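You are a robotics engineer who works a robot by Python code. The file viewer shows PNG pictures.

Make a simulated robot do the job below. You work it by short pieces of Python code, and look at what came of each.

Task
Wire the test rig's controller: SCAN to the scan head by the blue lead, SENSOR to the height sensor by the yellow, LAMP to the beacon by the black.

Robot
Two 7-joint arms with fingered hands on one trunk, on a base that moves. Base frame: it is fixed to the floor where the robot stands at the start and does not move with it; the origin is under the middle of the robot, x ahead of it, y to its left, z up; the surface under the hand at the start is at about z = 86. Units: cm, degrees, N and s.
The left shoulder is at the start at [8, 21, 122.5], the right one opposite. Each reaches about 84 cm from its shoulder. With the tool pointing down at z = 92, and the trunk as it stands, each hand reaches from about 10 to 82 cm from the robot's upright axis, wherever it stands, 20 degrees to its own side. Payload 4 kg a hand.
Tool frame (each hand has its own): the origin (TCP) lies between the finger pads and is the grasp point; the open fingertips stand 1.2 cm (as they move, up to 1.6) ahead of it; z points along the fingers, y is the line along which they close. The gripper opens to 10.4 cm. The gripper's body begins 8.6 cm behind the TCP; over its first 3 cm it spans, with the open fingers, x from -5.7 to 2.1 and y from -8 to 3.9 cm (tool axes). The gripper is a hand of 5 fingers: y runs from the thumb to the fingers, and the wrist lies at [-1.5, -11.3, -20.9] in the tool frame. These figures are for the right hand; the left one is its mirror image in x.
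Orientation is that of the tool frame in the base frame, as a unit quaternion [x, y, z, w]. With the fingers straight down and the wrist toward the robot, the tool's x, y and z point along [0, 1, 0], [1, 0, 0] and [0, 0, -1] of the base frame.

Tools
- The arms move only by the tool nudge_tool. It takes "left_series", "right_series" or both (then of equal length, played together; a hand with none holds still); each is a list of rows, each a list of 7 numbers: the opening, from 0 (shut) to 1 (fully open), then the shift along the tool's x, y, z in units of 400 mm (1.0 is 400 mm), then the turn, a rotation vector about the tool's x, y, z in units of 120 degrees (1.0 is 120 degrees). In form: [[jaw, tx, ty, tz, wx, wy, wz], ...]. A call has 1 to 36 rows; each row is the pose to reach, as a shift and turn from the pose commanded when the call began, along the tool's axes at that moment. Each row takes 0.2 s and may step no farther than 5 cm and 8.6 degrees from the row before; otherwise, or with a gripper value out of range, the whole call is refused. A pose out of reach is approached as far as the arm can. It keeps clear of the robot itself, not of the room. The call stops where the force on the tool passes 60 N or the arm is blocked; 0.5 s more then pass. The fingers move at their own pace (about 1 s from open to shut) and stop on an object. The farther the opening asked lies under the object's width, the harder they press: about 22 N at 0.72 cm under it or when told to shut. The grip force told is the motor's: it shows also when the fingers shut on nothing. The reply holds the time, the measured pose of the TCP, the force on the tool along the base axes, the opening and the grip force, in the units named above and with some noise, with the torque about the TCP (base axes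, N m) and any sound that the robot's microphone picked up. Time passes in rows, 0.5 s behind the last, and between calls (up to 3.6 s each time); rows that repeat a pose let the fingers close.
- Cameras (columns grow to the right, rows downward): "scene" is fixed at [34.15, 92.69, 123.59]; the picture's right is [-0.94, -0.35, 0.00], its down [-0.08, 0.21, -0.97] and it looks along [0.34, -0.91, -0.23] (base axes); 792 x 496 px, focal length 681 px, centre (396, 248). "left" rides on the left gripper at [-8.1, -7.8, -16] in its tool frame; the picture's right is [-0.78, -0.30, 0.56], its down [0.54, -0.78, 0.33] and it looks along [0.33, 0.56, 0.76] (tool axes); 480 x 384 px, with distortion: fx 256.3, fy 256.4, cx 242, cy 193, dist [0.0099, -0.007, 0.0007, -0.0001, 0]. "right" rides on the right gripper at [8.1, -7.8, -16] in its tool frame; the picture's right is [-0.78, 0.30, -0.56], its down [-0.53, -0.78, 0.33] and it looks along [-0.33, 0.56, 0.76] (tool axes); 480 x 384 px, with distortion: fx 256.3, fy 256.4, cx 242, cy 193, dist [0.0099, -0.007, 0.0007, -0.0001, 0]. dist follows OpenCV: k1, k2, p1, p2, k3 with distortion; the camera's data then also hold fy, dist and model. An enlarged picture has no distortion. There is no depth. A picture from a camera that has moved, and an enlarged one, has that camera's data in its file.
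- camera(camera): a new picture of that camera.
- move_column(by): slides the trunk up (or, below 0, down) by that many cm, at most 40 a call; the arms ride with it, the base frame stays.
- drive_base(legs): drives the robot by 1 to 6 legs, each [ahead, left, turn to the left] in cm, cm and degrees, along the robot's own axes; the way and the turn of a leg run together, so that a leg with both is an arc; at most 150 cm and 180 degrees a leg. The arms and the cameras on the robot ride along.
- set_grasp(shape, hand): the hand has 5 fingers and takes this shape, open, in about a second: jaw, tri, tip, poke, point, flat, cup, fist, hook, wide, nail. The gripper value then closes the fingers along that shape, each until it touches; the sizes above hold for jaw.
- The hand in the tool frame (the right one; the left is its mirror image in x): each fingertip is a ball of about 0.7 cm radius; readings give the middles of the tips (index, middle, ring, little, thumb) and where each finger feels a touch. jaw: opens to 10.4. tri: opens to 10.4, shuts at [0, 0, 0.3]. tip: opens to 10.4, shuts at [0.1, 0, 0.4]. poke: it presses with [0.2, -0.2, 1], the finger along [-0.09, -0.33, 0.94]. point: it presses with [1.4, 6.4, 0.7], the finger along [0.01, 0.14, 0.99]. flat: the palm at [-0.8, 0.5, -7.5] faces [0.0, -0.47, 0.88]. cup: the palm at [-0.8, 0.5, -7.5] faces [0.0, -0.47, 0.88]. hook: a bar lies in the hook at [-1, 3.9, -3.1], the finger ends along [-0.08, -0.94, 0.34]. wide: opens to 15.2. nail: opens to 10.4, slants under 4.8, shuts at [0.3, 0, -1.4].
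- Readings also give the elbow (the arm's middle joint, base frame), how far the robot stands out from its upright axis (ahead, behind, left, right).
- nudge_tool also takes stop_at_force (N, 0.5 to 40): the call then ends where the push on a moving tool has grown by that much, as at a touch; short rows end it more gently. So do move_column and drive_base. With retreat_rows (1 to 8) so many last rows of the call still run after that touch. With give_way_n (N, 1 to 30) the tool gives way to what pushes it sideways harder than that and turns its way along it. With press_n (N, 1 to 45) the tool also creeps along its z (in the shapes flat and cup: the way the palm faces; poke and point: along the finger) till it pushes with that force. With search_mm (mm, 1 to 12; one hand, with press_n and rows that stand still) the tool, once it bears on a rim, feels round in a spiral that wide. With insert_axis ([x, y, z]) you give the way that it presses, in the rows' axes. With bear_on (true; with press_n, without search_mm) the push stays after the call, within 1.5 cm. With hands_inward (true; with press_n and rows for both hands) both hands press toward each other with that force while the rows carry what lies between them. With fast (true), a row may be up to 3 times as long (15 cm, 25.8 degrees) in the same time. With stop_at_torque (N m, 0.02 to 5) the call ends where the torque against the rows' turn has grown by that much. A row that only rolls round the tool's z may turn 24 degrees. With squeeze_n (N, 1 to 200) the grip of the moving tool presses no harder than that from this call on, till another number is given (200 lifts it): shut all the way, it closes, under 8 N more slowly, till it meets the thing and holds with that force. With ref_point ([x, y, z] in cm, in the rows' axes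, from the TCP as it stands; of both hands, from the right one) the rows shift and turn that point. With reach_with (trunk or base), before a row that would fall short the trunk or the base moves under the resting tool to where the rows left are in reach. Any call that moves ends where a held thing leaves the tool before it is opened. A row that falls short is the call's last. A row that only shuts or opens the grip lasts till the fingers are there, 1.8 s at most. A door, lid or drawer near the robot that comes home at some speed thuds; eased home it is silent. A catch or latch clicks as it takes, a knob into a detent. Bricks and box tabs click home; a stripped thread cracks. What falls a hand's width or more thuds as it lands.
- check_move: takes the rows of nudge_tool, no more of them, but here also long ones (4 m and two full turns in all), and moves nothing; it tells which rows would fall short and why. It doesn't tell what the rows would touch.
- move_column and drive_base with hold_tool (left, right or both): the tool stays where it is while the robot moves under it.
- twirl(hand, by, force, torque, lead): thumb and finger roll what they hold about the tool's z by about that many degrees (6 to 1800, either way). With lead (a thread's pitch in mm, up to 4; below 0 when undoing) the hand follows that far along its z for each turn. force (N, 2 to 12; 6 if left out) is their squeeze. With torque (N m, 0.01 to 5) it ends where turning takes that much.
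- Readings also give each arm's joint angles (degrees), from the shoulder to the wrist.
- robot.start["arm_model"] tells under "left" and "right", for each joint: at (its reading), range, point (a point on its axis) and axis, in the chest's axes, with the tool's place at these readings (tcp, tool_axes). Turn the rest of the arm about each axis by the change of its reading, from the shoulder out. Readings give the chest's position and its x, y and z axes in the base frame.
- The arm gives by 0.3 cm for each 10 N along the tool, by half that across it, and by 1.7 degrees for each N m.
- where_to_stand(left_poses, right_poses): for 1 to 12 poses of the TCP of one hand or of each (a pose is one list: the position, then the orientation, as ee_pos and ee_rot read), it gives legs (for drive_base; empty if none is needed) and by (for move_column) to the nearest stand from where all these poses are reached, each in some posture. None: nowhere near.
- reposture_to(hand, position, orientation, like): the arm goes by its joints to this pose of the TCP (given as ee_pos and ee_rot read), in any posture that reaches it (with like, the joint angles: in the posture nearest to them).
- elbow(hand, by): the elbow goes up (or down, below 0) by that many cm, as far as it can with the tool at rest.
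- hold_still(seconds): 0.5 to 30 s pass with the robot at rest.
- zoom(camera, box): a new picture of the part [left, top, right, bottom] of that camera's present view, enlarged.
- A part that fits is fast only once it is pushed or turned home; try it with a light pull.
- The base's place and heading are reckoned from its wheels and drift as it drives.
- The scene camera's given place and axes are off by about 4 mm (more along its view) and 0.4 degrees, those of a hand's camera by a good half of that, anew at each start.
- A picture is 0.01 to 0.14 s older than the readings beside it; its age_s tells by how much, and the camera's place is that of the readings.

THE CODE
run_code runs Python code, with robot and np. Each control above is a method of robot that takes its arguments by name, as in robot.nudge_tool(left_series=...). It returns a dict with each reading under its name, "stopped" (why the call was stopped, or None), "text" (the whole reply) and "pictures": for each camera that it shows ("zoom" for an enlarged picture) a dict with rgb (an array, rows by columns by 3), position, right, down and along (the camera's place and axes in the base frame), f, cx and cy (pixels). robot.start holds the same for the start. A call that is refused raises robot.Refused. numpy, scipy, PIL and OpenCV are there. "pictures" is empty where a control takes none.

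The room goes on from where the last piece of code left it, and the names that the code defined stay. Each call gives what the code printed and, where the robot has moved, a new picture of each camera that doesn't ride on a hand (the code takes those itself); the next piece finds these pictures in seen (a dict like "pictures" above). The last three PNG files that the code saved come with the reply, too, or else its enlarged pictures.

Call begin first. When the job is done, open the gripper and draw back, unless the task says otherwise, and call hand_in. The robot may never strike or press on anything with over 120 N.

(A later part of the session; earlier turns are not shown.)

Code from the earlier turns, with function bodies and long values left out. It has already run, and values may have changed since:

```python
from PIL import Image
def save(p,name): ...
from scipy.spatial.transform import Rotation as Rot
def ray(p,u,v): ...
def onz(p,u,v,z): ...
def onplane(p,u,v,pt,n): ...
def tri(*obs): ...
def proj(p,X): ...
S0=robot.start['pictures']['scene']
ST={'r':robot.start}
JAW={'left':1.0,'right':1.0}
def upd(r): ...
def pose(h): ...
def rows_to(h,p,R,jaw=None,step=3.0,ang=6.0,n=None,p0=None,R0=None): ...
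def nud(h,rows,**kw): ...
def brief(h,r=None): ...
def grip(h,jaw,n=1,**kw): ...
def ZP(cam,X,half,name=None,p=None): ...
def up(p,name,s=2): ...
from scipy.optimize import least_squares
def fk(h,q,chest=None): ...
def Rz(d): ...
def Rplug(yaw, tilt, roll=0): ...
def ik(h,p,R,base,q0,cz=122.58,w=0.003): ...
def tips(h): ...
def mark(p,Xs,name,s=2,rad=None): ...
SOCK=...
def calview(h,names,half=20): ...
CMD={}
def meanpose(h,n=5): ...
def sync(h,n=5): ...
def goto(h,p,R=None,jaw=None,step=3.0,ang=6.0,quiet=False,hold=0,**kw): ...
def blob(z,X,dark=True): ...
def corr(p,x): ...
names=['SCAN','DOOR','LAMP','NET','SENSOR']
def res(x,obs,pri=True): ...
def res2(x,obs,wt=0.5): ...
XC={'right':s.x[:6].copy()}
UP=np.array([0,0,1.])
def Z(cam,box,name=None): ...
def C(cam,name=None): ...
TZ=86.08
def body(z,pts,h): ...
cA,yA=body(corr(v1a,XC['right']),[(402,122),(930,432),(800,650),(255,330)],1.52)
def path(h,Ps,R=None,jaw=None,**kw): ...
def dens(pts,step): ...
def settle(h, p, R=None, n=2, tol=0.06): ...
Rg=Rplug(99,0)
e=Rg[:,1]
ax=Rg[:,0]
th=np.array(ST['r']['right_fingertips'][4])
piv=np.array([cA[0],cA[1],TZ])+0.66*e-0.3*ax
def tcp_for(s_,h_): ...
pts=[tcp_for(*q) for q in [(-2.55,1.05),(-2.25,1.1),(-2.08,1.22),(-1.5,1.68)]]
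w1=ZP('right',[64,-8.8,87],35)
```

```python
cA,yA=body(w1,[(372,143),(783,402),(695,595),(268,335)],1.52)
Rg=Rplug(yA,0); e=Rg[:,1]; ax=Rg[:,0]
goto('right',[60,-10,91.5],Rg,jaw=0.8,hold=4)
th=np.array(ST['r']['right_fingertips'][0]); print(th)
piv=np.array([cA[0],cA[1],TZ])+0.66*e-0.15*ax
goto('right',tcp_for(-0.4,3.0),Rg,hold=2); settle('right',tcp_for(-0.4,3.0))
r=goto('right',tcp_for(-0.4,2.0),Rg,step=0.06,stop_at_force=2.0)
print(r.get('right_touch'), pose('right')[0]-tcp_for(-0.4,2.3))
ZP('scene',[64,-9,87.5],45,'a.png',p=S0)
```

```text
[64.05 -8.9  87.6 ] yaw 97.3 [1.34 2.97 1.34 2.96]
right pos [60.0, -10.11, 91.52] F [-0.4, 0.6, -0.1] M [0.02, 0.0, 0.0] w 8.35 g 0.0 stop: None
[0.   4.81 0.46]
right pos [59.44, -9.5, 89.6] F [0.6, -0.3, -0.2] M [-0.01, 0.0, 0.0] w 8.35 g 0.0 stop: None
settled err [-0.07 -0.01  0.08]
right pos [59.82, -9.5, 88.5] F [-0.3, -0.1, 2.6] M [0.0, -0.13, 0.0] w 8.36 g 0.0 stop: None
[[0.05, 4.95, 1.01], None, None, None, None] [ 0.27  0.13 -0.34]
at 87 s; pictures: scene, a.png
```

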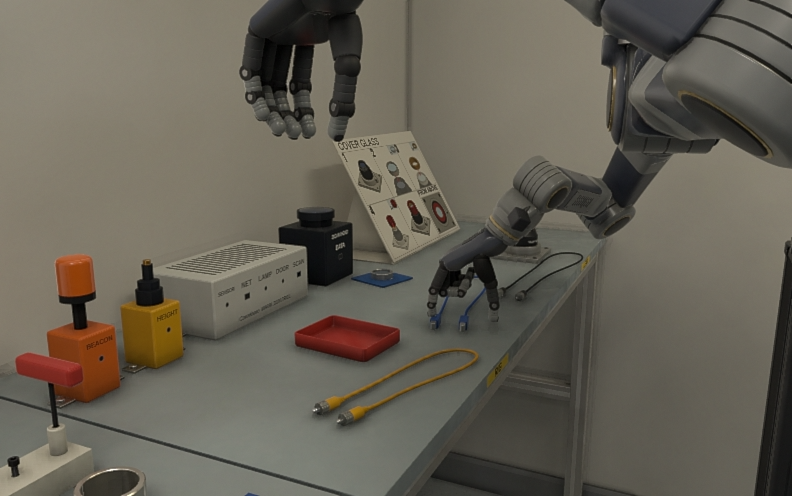

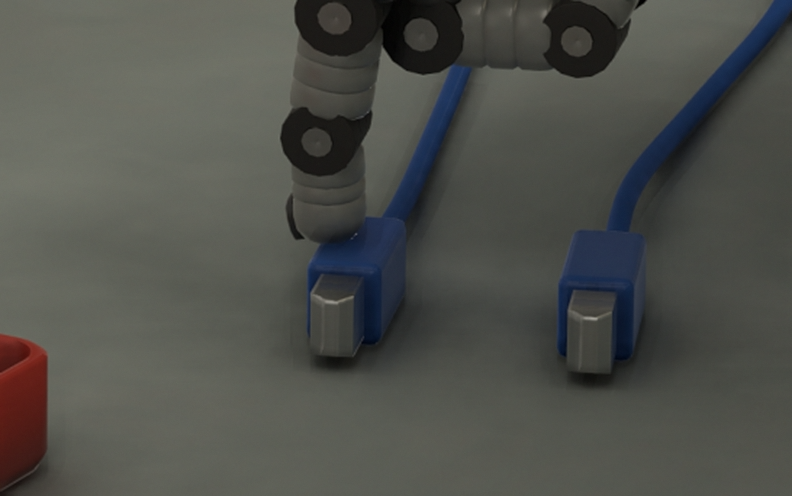

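```python
def rel(h,d,n,jaw=None,**kw):
    R0=CMD[h][1]; dd=R0.T@np.array(d,float)
    rows=[[float(JAW[h] if jaw is None else jaw)]+list(map(float,dd*k/n/40))+[0,0,0] for k in range(1,n+1)]
    r=nud(h,rows,**kw)
    if r['stopped'] or 'press_n' in kw: CMD[h]=(pose(h)[0],R0)
    else: CMD[h]=(CMD[h][0]+np.array(d),R0)
    brief(h,r); print(r.get(h+'_touch'))
    extra=[l for l in r['text'].split('\n') if any(k in l for k in ('sound','short','heard','click','thud','press'))]
    if extra: print(extra)
    return r
rel('right',0.8*e,10,press_n=2.0)
ZP('scene',[64.5,-9,87.5],45,'a.png',p=S0)
```

```text
right pos [60.51, -9.49, 88.62] F [0.0, 0.1, 1.8] M [0.01, -0.1, 0.04] w 8.42 g 0.1 stop: None
[[0.03, 4.58, 0.87], None, None, None, None]
at 90 s; pictures: scene, a.png
```

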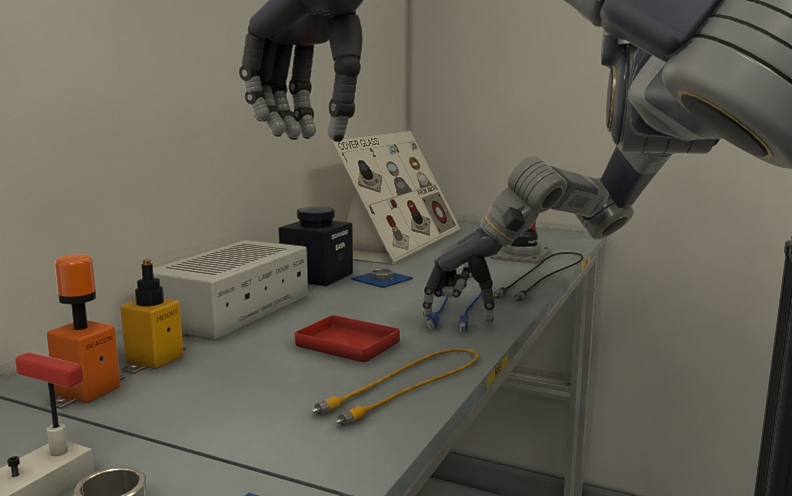

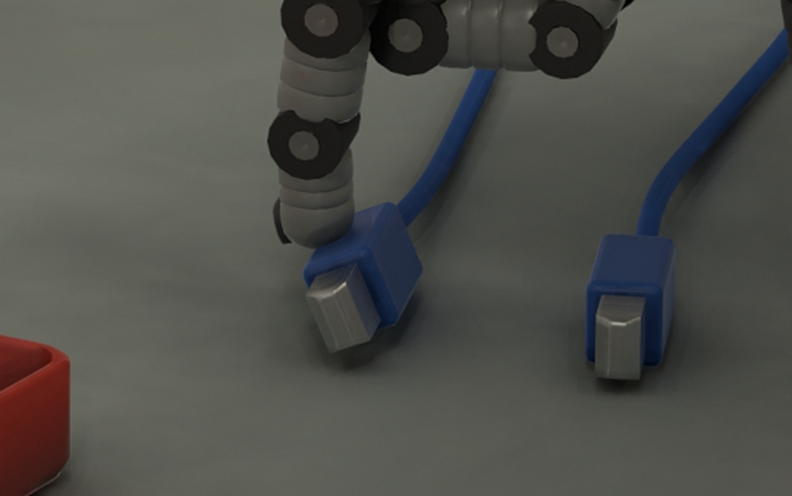

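```python
rel('right',0.9*e,11,press_n=1.8)
ZP('scene',[65,-9,87.5],45,'a.png',p=S0)
```

```text
right pos [61.4, -9.29, 88.04] F [-0.7, -0.1, 0.2] M [-0.01, -0.02, 0.0] w 8.33 g 0.0 stop: None
[[0.0, 4.35, 0.71], None, None, None, None]
at 92 s; pictures: scene, a.png
```

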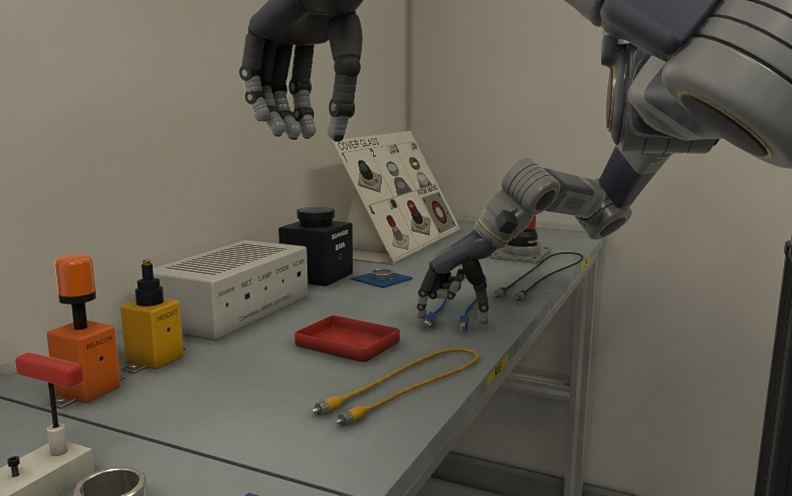

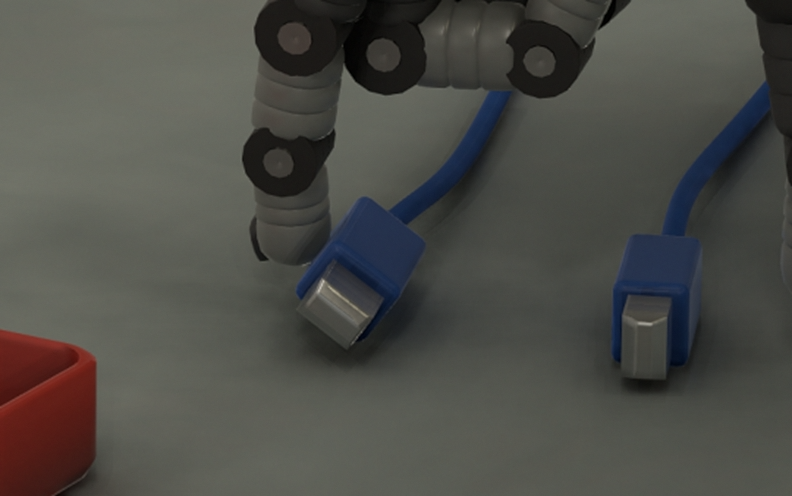

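```python
rel('right',0.35*e-0.4*UP,6)
ZP('scene',[65,-9,87.5],45,'a.png',p=S0)
rel('right',0.5*e,4)
ZP('scene',[65,-9,87.5],45,'b.png',p=S0)
```

```text
right pos [61.74, -9.12, 87.66] F [0.2, 0.4, -0.3] M [0.0, 0.0, 0.02] w 8.27 g 0.2 stop: None
None
right pos [62.2, -9.18, 87.7] F [-0.1, -0.4, -0.7] M [0.01, -0.01, -0.01] w 8.27 g 0.0 stop: None
None
at 95 s; pictures: scene, a.png, b.png
```

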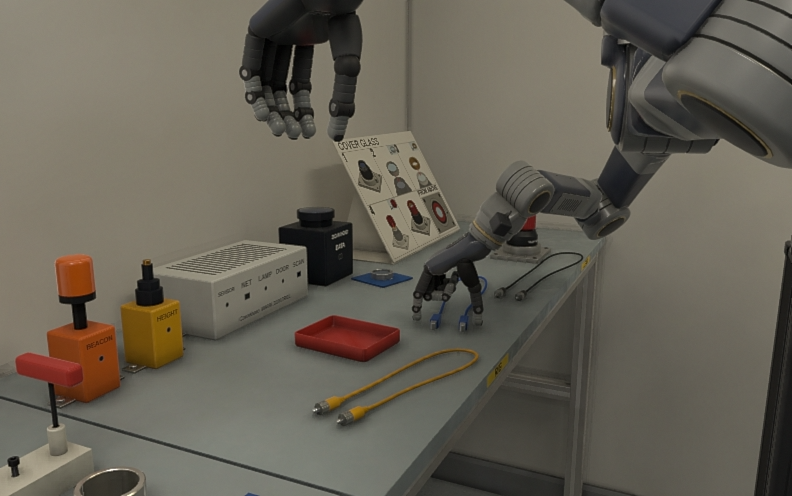

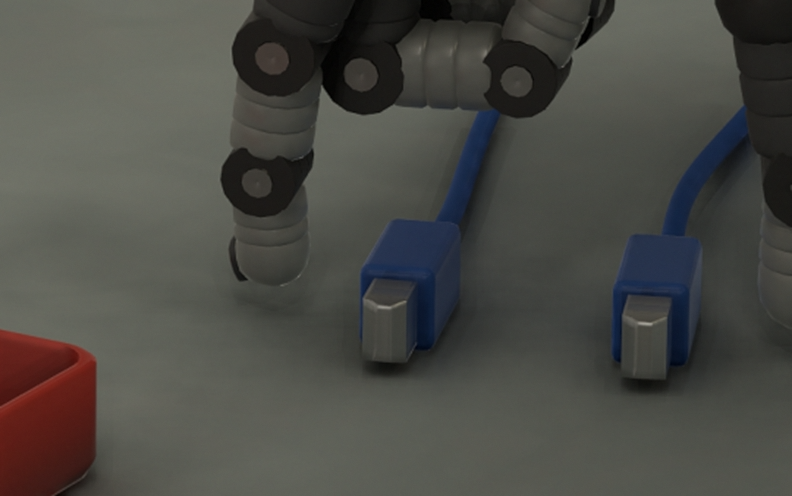

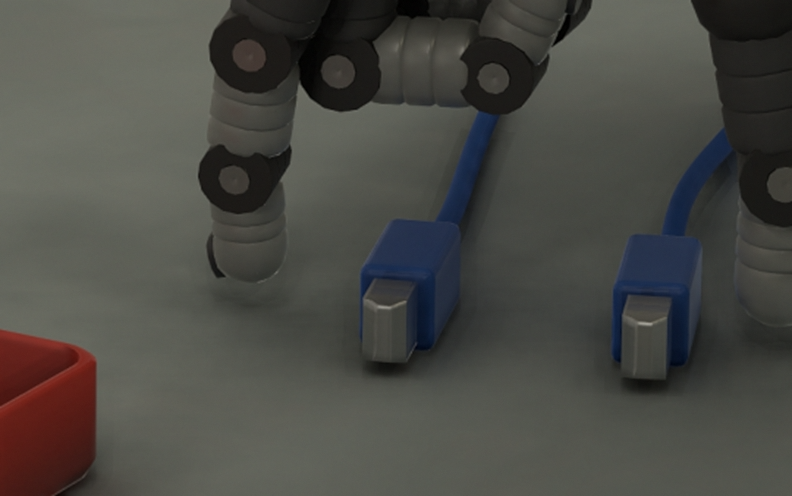

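```python
goto('right',CMD['right'][0]+8*UP,quiet=True)
goto('right',[58,-36,104],Rplug(95,10),jaw=0.4)
upd(robot.set_grasp(shape='tip',hand='left')); JAW['left']=1
MX=np.diag([-1,1,1.]); MY=np.diag([1,-1,1.])
def Lplug(yaw,tilt,roll=0):
    # left hand, index side toward direction yaw; mirror of the right
    return MY@Rplug(-yaw,tilt,roll)@MX
print(Lplug(-90,0))
sync('left',2)
CAL=[]
def calview(h,names,half=20):
    p=robot.camera(camera=h)['pictures'][h]; out=[]
    for n in names:
        u,v=proj(p,SOCK[n])
        if (SOCK[n]-p['position'])@p['along']>0 and 12<u<468 and 12<v<372:
            z=ZP(h,SOCK[n],half,p=p); out.append((n,z))
    CAL.append((h,p,out)); return p
ims=[]
for pos,yaw,tilt,roll in [([66,12,104],-90,10,0),([76,6,100],-80,15,-15),([78,6,100],-55,30,0),([79,8,100],-25,35,0),([74,2,100],-70,35,10),([62,0,98],-81,20,0)]:
    goto('left',pos,Lplug(yaw,tilt,roll),jaw=0.3,hold=4); print(ST['r']['left_joint angles'],ST['r']['left_elbow'])
    ims.append(calview('left',names)['rgb'])
Image.fromarray(np.vstack([np.hstack(ims[:3]),np.hstack(ims[3:])])).save('a.png')
vl=ZP('left',pose('left')[0],45); TL=tips('left'); mark(vl,[TL[0],TL[4]],'b.png',rad=0.7)
```

```text
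right pos [58.09, -36.2, 103.87] F [-0.6, -0.4, 1.0] M [-0.01, -0.03, 0.02] w 4.18 g 0.1 stop: None
[[-0.  1.  0.]
 [ 1.  0.  0.]
 [ 0.  0. -1.]]
left pos [65.99, 12.19, 103.96] F [0.1, 0.1, 0.0] M [0.0, -0.01, 0.05] w 3.04 g 0.2 stop: None
[62.8, 83.3, -82.3, 128.9, 57.7, -79.2, 73.8] [46.47, 45.53, 118.85]
left pos [75.75, 5.88, 99.81] F [-0.2, 0.0, 0.0] M [-0.02, -0.03, 0.03] w 3.04 g 0.0 stop: None
[44.9, 73.1, -95.3, 115.7, 20.6, -76.3, 94.1] [53.02, 39.47, 114.01]
left pos [78.01, 6.08, 99.87] F [-1.4, -0.3, -0.4] M [0.02, 0.02, 0.0] w 3.04 g 0.0 stop: None
[40.4, 65.8, -84.4, 109.1, 25.1, -85.9, 111.6] [53.42, 36.99, 110.28]
left pos [78.88, 8.13, 99.94] F [-0.4, 0.3, 0.2] M [-0.01, 0.0, 0.03] w 3.04 g 0.1 stop: None
[28.3, 62.7, -81.5, 103.4, 13.5, -107.9, 136.8] [56.09, 31.79, 108.38]
left pos [73.85, 1.99, 99.8] F [0.2, -0.4, 0.2] M [-0.03, 0.01, -0.02] w 3.04 g 0.1 stop: None
[45.6, 62.3, -81.7, 112.1, 38.9, -75.3, 99.8] [51.08, 38.31, 108.53]
left pos [61.84, -0.06, 97.82] F [-0.4, 0.2, 0.5] M [0.03, 0.03, -0.05] w 3.04 g 0.0 stop: None
[36.2, 64.7, -95.0, 130.1, 26.3, -94.1, 107.0] [54.46, 35.19, 109.85]
at 115 s; pictures: scene, a.png, b.png
```

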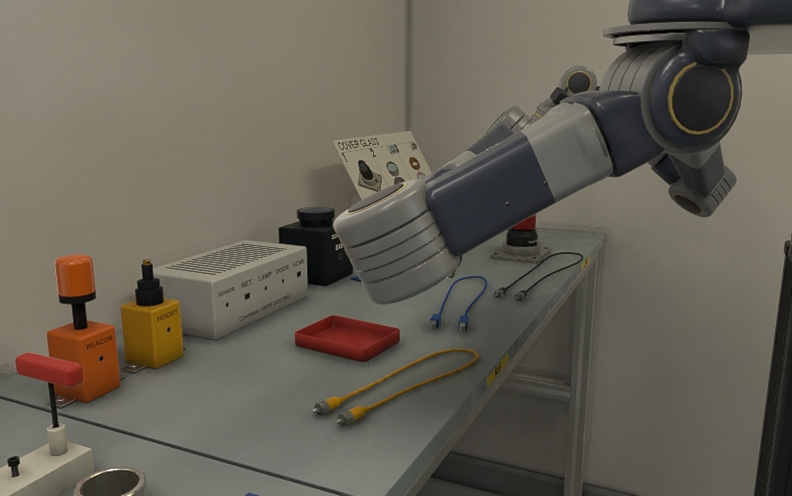

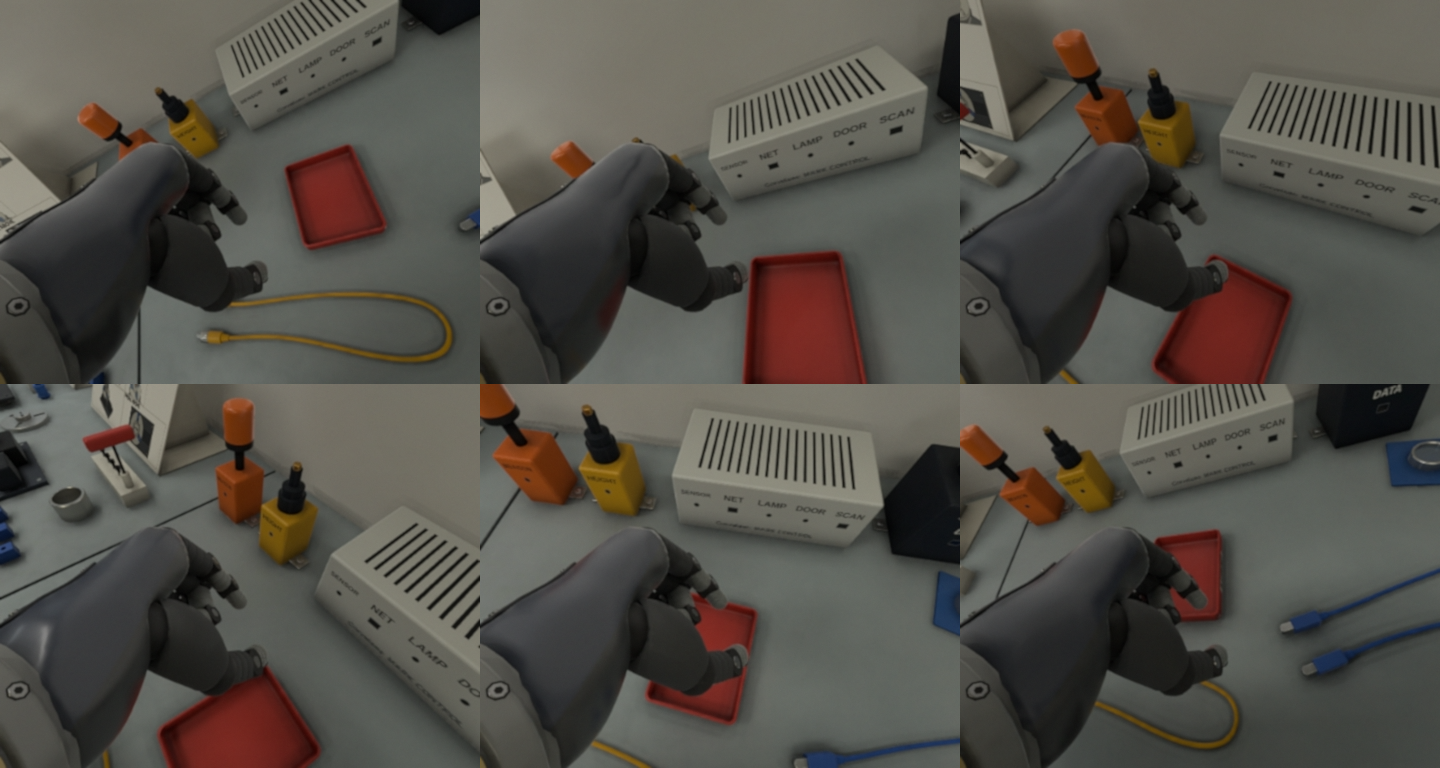

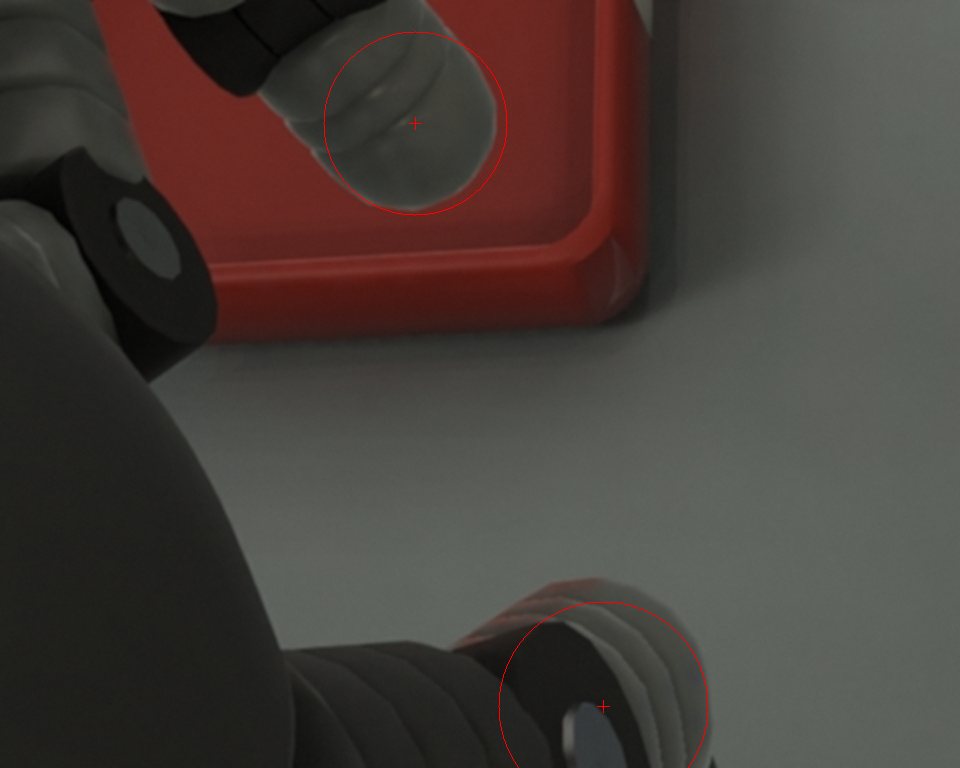

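```python
OL=[]
for k,(h,p,out) in enumerate(CAL):
    for n,z in out:
        c=blob(z,SOCK[n])
        if c is not None: OL.append((k,n,z,c))
print(len(OL),sorted(set(o[0] for o in OL)))
TT=[(vl,TL[0],np.array([410,122])/2),(vl,TL[4],np.array([600,688])/2)]
SX=np.concatenate([SOCK[n] for n in names])
sl=least_squares(lambda x:res2(np.r_[x[:6],SX+np.tile(x[6:9],5)],OL,0.7),np.zeros(9)); print(sl.x)
rr=res(np.r_[sl.x[:6],SX+np.tile(sl.x[6:9],5)],OL,False).reshape(-1,2); print(rr.std(),sl.fun[-4:])
XC['left']=sl.x[:6].copy()
wl=ZP('left',[63.8,-8.5,87],25); up(wl,'a.png')
base=(22.9,-0.8,-4.6)
q=np.array(ST['r']['left_joint angles'])
for nm,p,R in [('pick',[63.5,-6.6,87.3],Lplug(-82,20)),('r45',[64,-6.6,96],Lplug(-82,20,45)),('r90',[64,-6.6,102],Lplug(-82,20,90))]:
    q,e_,el=ik('left',p,R,base,q); print(nm,q.round(0),round(e_,2),el.round(0),'z',R[:,2],'wrist',p+R@[1.5,-11.3,-20.9])
q=np.array(ST['r']['right_joint angles'])
for nm,p,R in [('take',[64,-9,102],Rplug(98,35)),('take-20',[64,-9,102],Rplug(98,35,20)),('data',[87,-28,91.3],Rplug(-5.3,35))]:
    q,e_,el=ik('right',p,R,base,q); print(nm,q.round(0),round(e_,2),el.round(0),'z',R[:,2])
```

```text
29 [0, 1, 2, 3, 4, 5]
[-0.06  0.07  0.37 -0.05  0.53 -0.18  0.03 -0.44 -0.35]
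0.044047669379069496 [-0.07 -0.03 -0.06  0.1 ]
pick [ 19.   9. -65. 110. -15. -79.  66.] 0.0 [36. 22. 93.] z [ 0.05 -0.34 -0.94] wrist [ 51.12   0.3  106.43]
r45 [ 24.  74. -85.  89.  84. -81.  89.] 0.0 [ 59.  31. 114.] z [-0.61 -0.43 -0.66] wrist [ 68.29   2.64 117.51]
r90 [  13.   75.  -83.   51.  125. -104.   74.] 0.0 [ 61.  26. 115.] z [-0.88 -0.47 -0.  ] wrist [ 81.75   4.54 113.3 ]
take [ 59.  54. -80. 121.  59. -66.  52.] 0.0 [ 38. -45. 105.] z [-0.08  0.57 -0.82]
take-20 [ 49.  72. -80. 108.  82. -70.  60.] 0.0 [ 44. -47. 113.] z [-0.36  0.53 -0.77]
data [-18.  40.   8.  64. -49. -80. 111.] 0.0 [ 46. -18.  98.] z [ 0.57 -0.05 -0.82]
at 115 s; pictures: a.png
```

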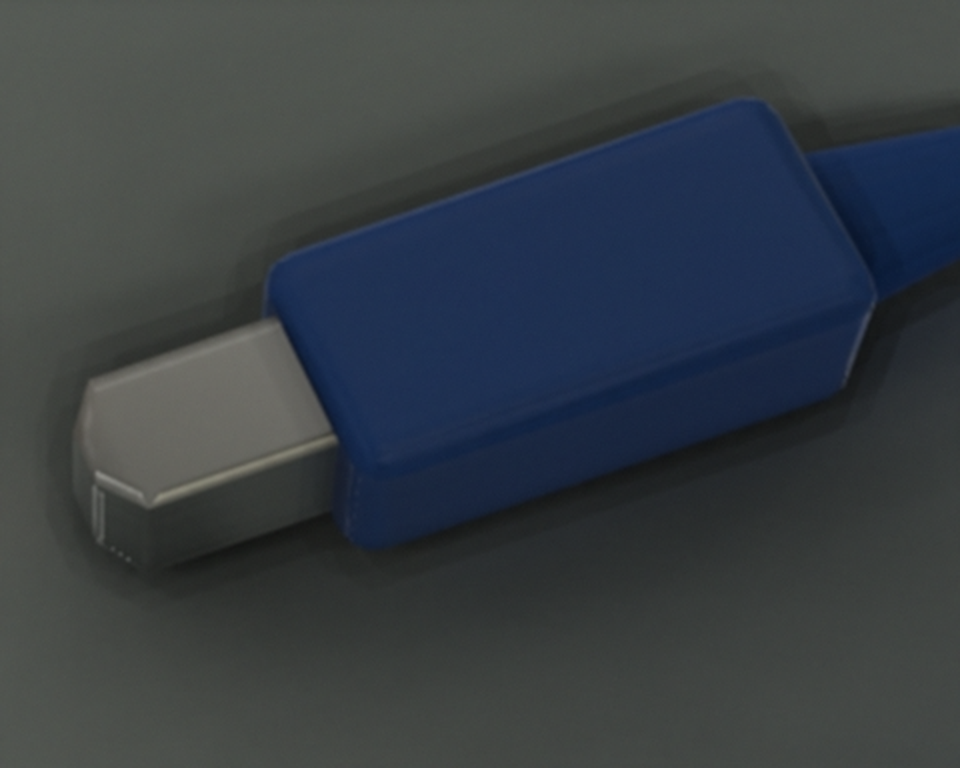

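```python
q=np.array(ST['r']['left_joint angles'])
for nm,p,R in [('pick',[63.5,-6.6,87.3],Lplug(-82,20)),('r-45',[64,-6.6,98],Lplug(-82,20,-45)),('r-90',[66,-6.6,102],Lplug(-82,20,-90))]:
    q,e_,el=ik('left',p,R,base,q,w=0.05); print(nm,q.round(0),round(e_,2),el.round(0),'z',R[:,2],'wrist',p+R@[1.5,-11.3,-20.9])
RL=Lplug(-82.5,20)
goto('left',[58,-3.5,91],RL,jaw=0.22,hold=3)
goto('left',[58,-3.5,88],RL,hold=1)
r=goto('left',[58,-3.5,86],RL,step=0.1,stop_at_force=2.0)
p,R=pose('left'); print(r.get('left_touch'),[ (p+R@np.array(t)) for t in r.get('left_touch',[]) if t is not None],r['left_fingertips'])
goto('left',[62.5,-3,92],RL,hold=3)
wl=ZP('left',[63.8,-8.5,87],33); up(wl,'a.png')
```

```text
pick [  26.   55. -106.  110.   11.  -81.  112.] 0.0 [ 55.  30. 106.] z [ 0.05 -0.34 -0.94] wrist [ 51.12   0.3  106.43]
r-45 [  11.   57. -120.  114.  -32. -111.  117.] 0.01 [ 58.  24. 107.] z [ 0.71 -0.25 -0.66] wrist [ 41.5   -1.12 103.53]
r-90 [  10.   52. -130.   88.  -74. -115.  112.] 0.0 [ 57.  23. 105.] z [ 0.98 -0.21 -0.  ] wrist [45.87 -0.79 90.7 ]
left pos [57.9, -3.56, 90.84] F [-0.2, 0.4, 0.3] M [0.02, 0.02, 0.01] w 2.36 g 0.1 stop: None
left pos [57.82, -3.77, 87.8] F [0.1, -1.4, -0.2] M [0.0, 0.02, 0.0] w 2.35 g 0.1 stop: None
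  ERR [-0.18 -0.27 -0.2 ] 0.2
left pos [57.86, -3.58, 87.21] F [0.5, -0.2, 1.3] M [0.04, 0.04, -0.01] w 2.41 g 0.1 stop: stopped in row 8 (left hand): the force on the tool changed by as much as was asked; the commanded pose now lies on the row's line, as far along as the tool got
  ERR [-0.14 -0.08  1.21] 0.4
[None, None, None, None, [0.6, -2.09, 1.03]] [array([55.76, -3.63, 86.05])] [[0.01, 1.81, 0.45], [0.83, -0.4, -4.7], [2.58, -0.71, -5.45], [3.59, -0.82, -6.11], [-0.01, -1.96, 0.28]]
left pos [62.5, -2.92, 91.98] F [-0.9, 0.0, -0.1] M [-0.02, -0.01, 0.0] w 2.2 g 0.1 stop: None
at 120 s; pictures: scene, a.png
```

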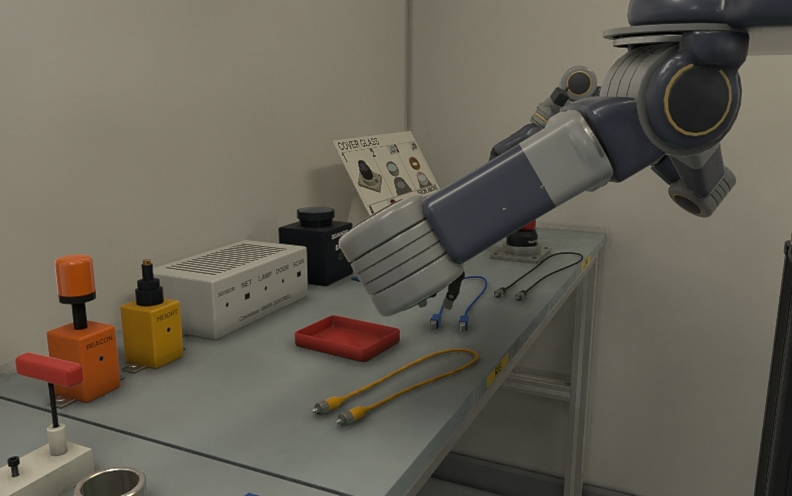

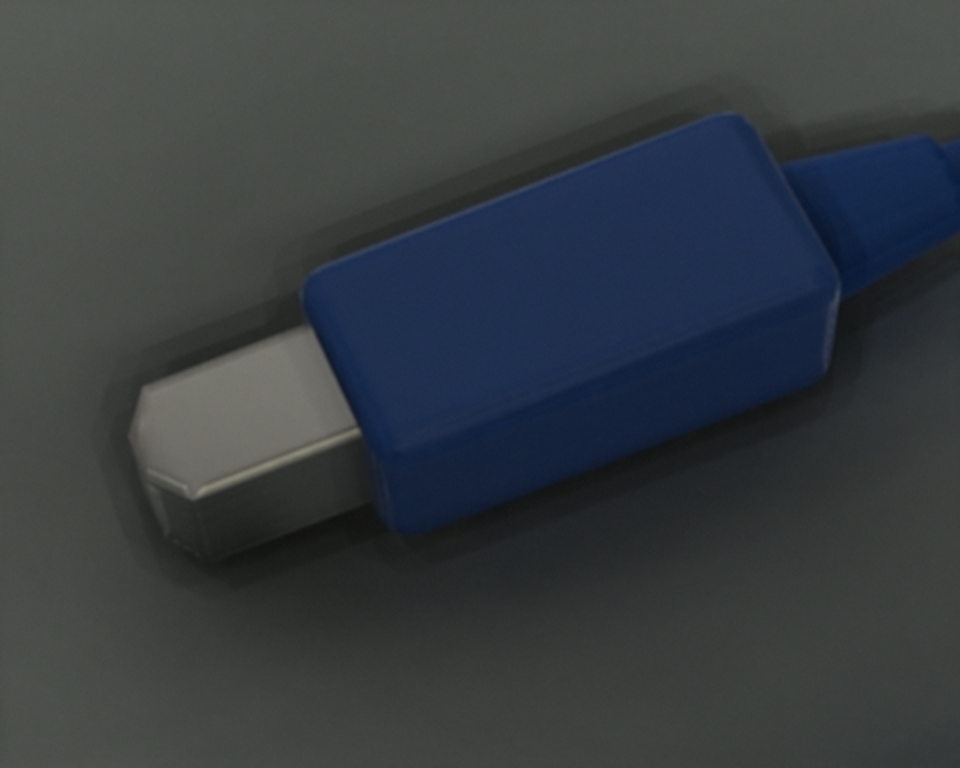

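```python
cAl,yAl=body(wl,[(295,275),(742,103),(843,288),(392,462)],1.52)
nd=np.array([np.cos(np.radians(yAl)),np.sin(np.radians(yAl)),0])
RL=Lplug(yAl-180,20)
MID=np.array([0,-0.03,0.36])
gp=cAl+nd*(1.48+0.82); gp[2]=86.05+1.0
tg=gp-RL@MID
goto('left',tg+2*UP,RL,hold=2); settle('left',tg+2*UP)
goto('left',tg+0.1*UP,RL,step=0.3,stop_at_force=3,hold=1); settle('left',tg)
wl2=ZP('left',gp,45); TL=tips('left'); mark(wl2,[TL[0],TL[4],gp],'a.png',rad=0.7)
```

```text
[64.06 -9.14 87.6 ] yaw 96.4 [1.32 2.9  1.31 2.83]
left pos [63.65, -6.57, 89.47] F [-0.3, 0.3, 0.0] M [0.06, -0.02, -0.02] w 2.19 g 0.0 stop: None
settled err [-0.12  0.07 -0.12]
left pos [64.06, -6.9, 87.54] F [-0.1, 0.6, 0.2] M [-0.03, -0.01, -0.01] w 2.19 g 0.1 stop: None
settled err [-0.02  0.09 -0.1 ]
at 128 s; pictures: scene, a.png
```

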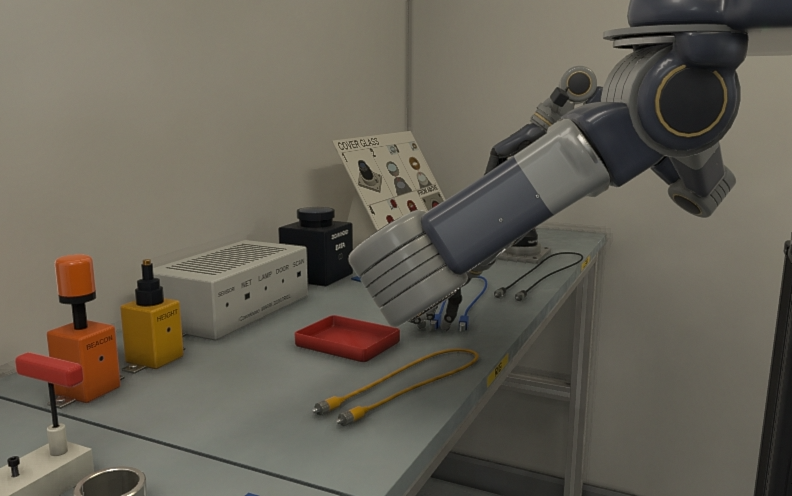

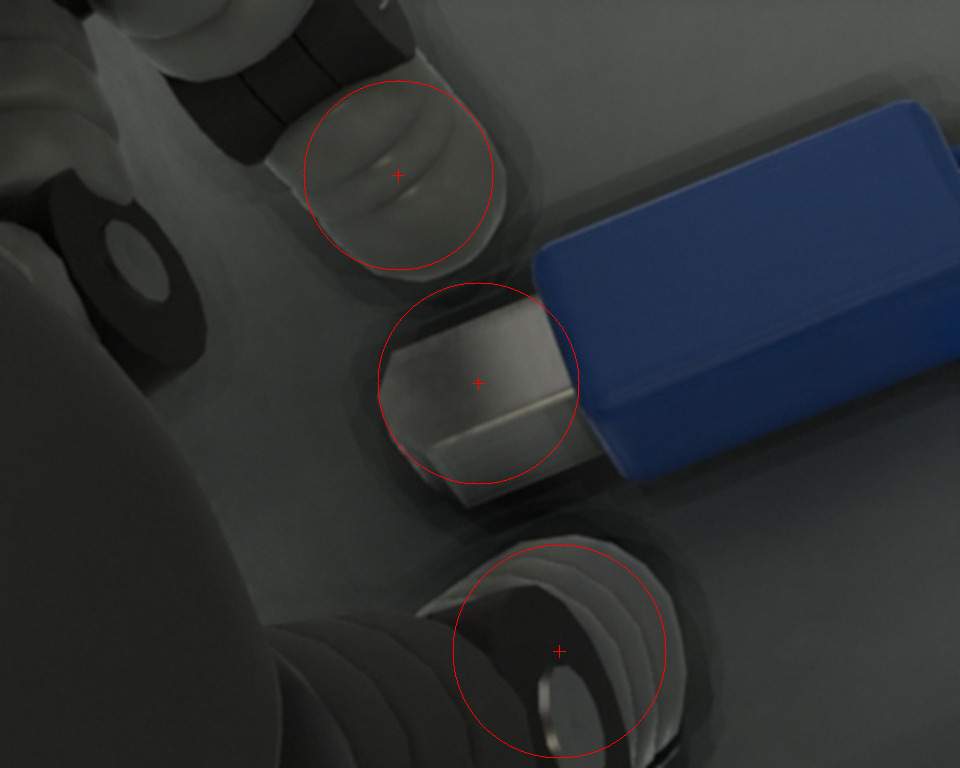

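```python
r=grip('left',0.0,n=3,squeeze_n=14); brief('left',r); print(r.get('left_touch'),r['left_fingertips'])
up(ZP('left',gp,45),'a.png')
goto('left',CMD['left'][0]+3*UP,step=0.6,hold=2); print(ST['r'].get('left_touch'))
up(ZP('left',gp+3*UP,45),'b.png')
```

```text
left pos [63.8, -6.64, 87.29] F [0.2, 0.4, 0.0] M [0.02, -0.03, 0.04] w 0.35 g 13.6 stop: None
[[-0.15, 0.21, 0.48], None, None, None, [-0.01, -0.51, 0.32]] [[-0.1, 0.61, 0.42], [0.94, -0.32, -5.63], [2.44, -0.74, -6.33], [3.65, -0.71, -6.81], [0.1, -1.17, 0.17]]
left pos [63.65, -6.63, 90.21] F [-0.5, 0.2, -0.2] M [0.02, 0.03, 0.01] w 0.35 g 14.6 stop: None
[[-0.02, 0.18, 0.4], None, None, None, [0.05, -0.55, 0.27]]
at 132 s; pictures: scene, a.png, b.png
```

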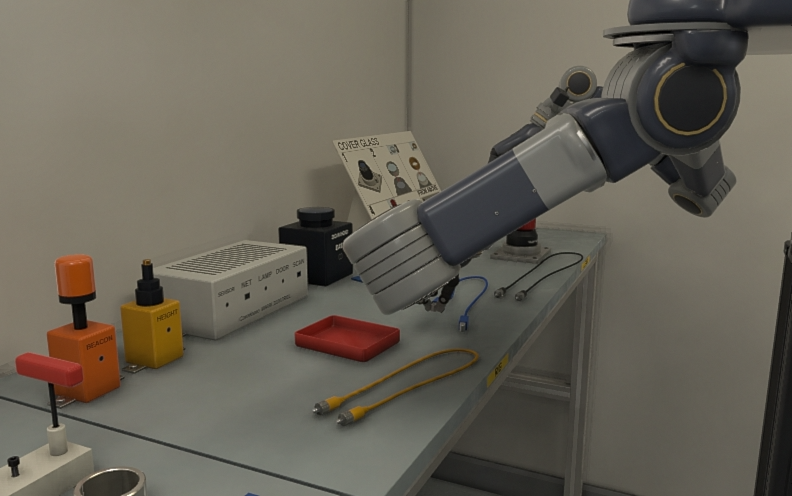

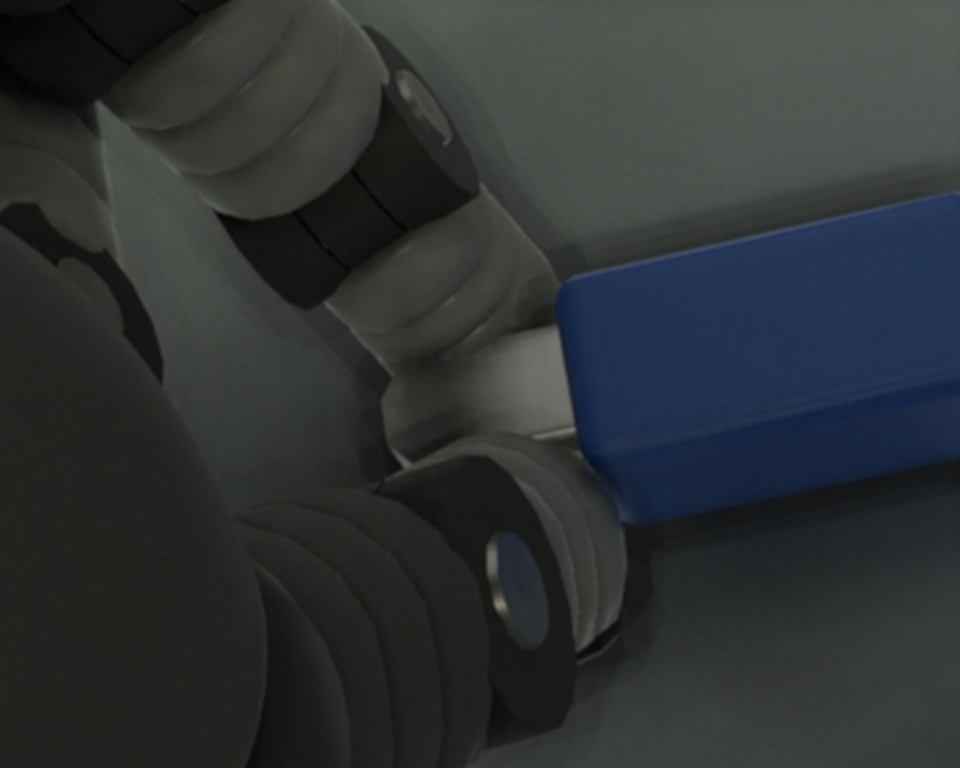

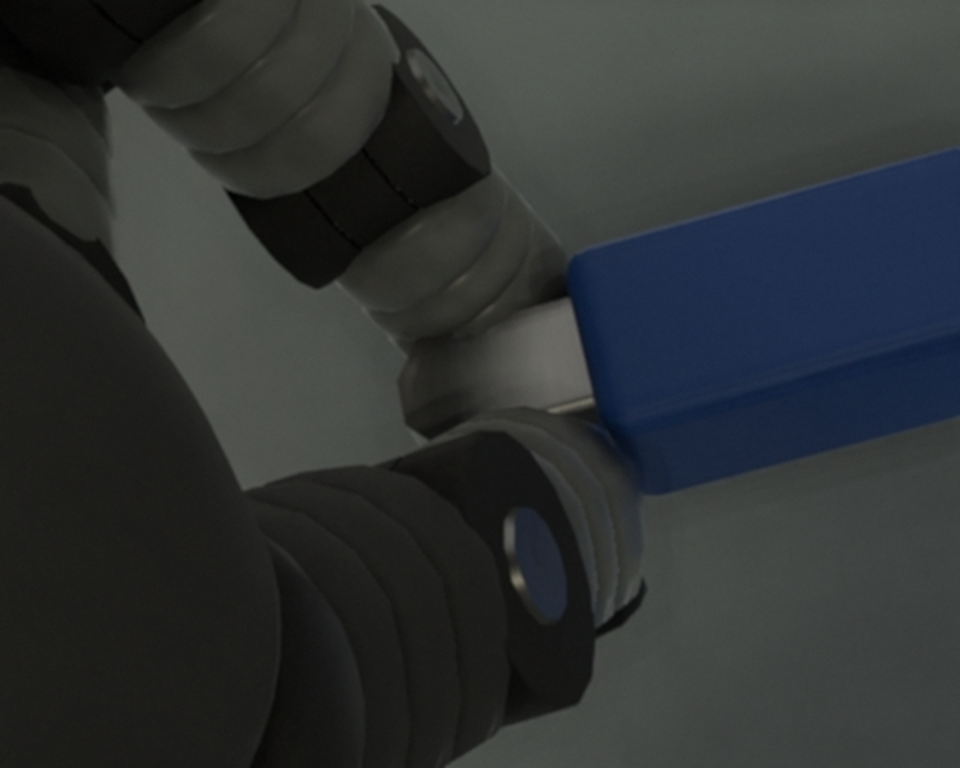

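```python
goto('left',[63.5,-8,96],RL,step=1.2)
RL2=Lplug(yAl-180,20,80)
print(robot.check_move(left_series=rows_to('left',[63.5,-8,96],RL2,n=8))['text'])
goto('left',[63.5,-8,96],RL2,ang=4,hold=3); print(ST['r']['left_joint angles'],ST['r']['left_elbow'],ST['r'].get('left_touch'))
up(ZP('left',pose('left')[0]-nd*1.2,60),'a.png')
```

```text
left pos [63.49, -8.05, 96.03] F [0.7, 0.7, -0.1] M [0.0, -0.01, 0.02] w 0.35 g 13.5 stop: None
every row is in reach
left fingertips at the last pose, as now bent (base frame): [[63.3, -8.2, 95.3], [68.2, -4.5, 97.0], [68.1, -2.8, 97.3], [68.1, -1.5, 97.4], [63.1, -8.1, 97.0]]
left pos [63.47, -8.02, 95.98] F [-0.2, 1.2, -0.8] M [0.02, -0.02, -0.01] w 0.35 g 13.8 stop: None
[10.4, 61.0, -62.1, 56.7, 93.5, -105.2, 74.5] [58.03, 23.64, 106.7] [[-0.16, 0.29, 0.32], None, None, None, [0.06, -0.54, 0.22]]
at 139 s; pictures: scene, a.png
```

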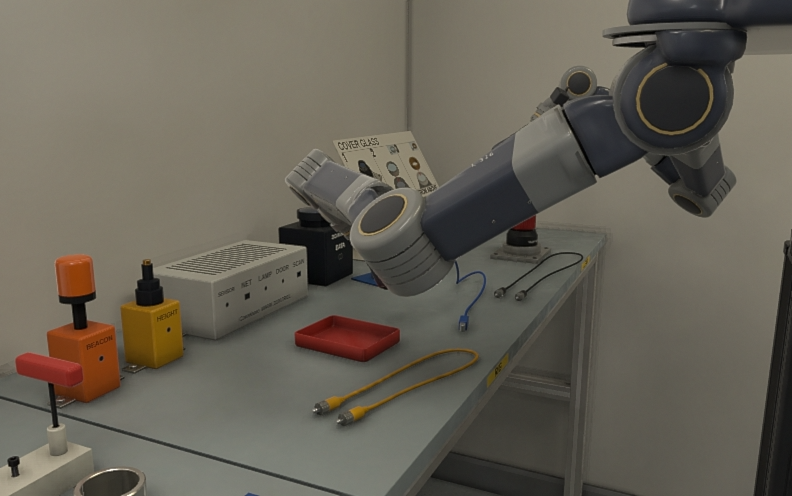

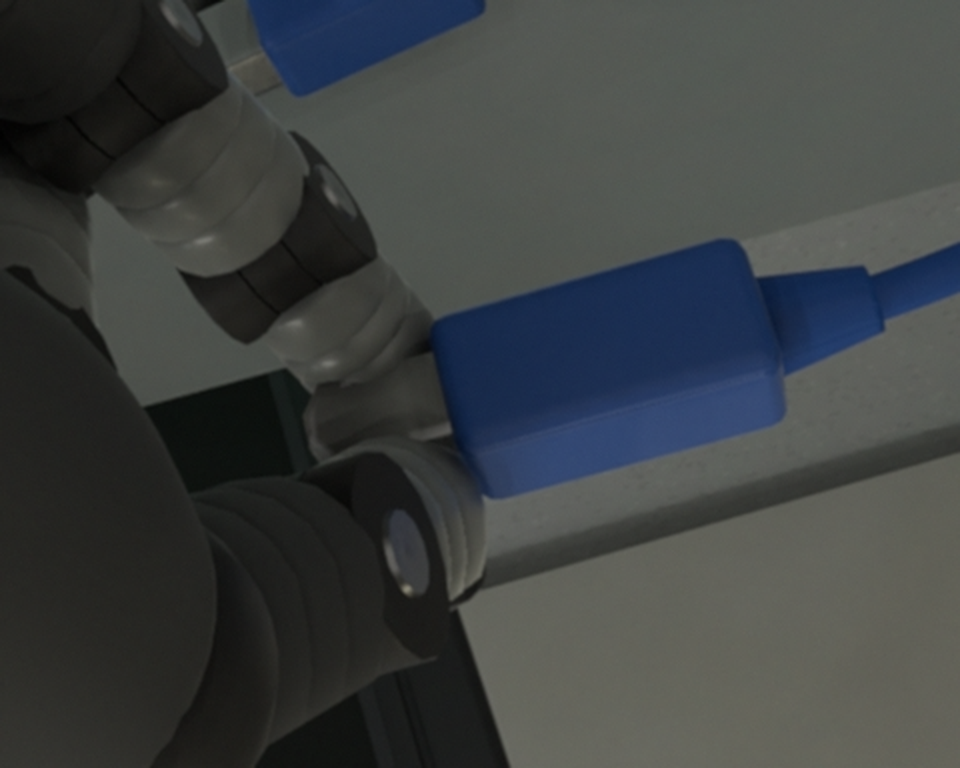

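```python
pc=np.array([63.4,-10.3,96.0])
RR=Rplug(96,35,-10)
goto('right',[60,-22,104],RR,jaw=0.36,hold=2)
goto('right',[59,-16,101],RR,hold=4); h1=ZP('right',pc,45); up(h1,'a.png')
goto('right',[63.5,-14,100.5],Rplug(96,30,5),hold=4); h2=ZP('right',pc,45); up(h2,'b.png'); C('right','c.png')
```

```text
right pos [59.82, -22.01, 104.0] F [0.5, 1.0, 0.9] M [-0.01, -0.03, -0.01] w 3.64 g 0.1 stop: None
right pos [58.96, -15.96, 100.96] F [-0.4, 0.7, 0.3] M [-0.02, 0.02, -0.03] w 3.64 g 0.1 stop: None
right pos [63.28, -13.91, 100.44] F [-1.0, 0.6, 0.2] M [0.06, 0.01, -0.04] w 3.64 g 0.1 stop: None
at 144 s; pictures: scene, a.png, b.png, c.png
```

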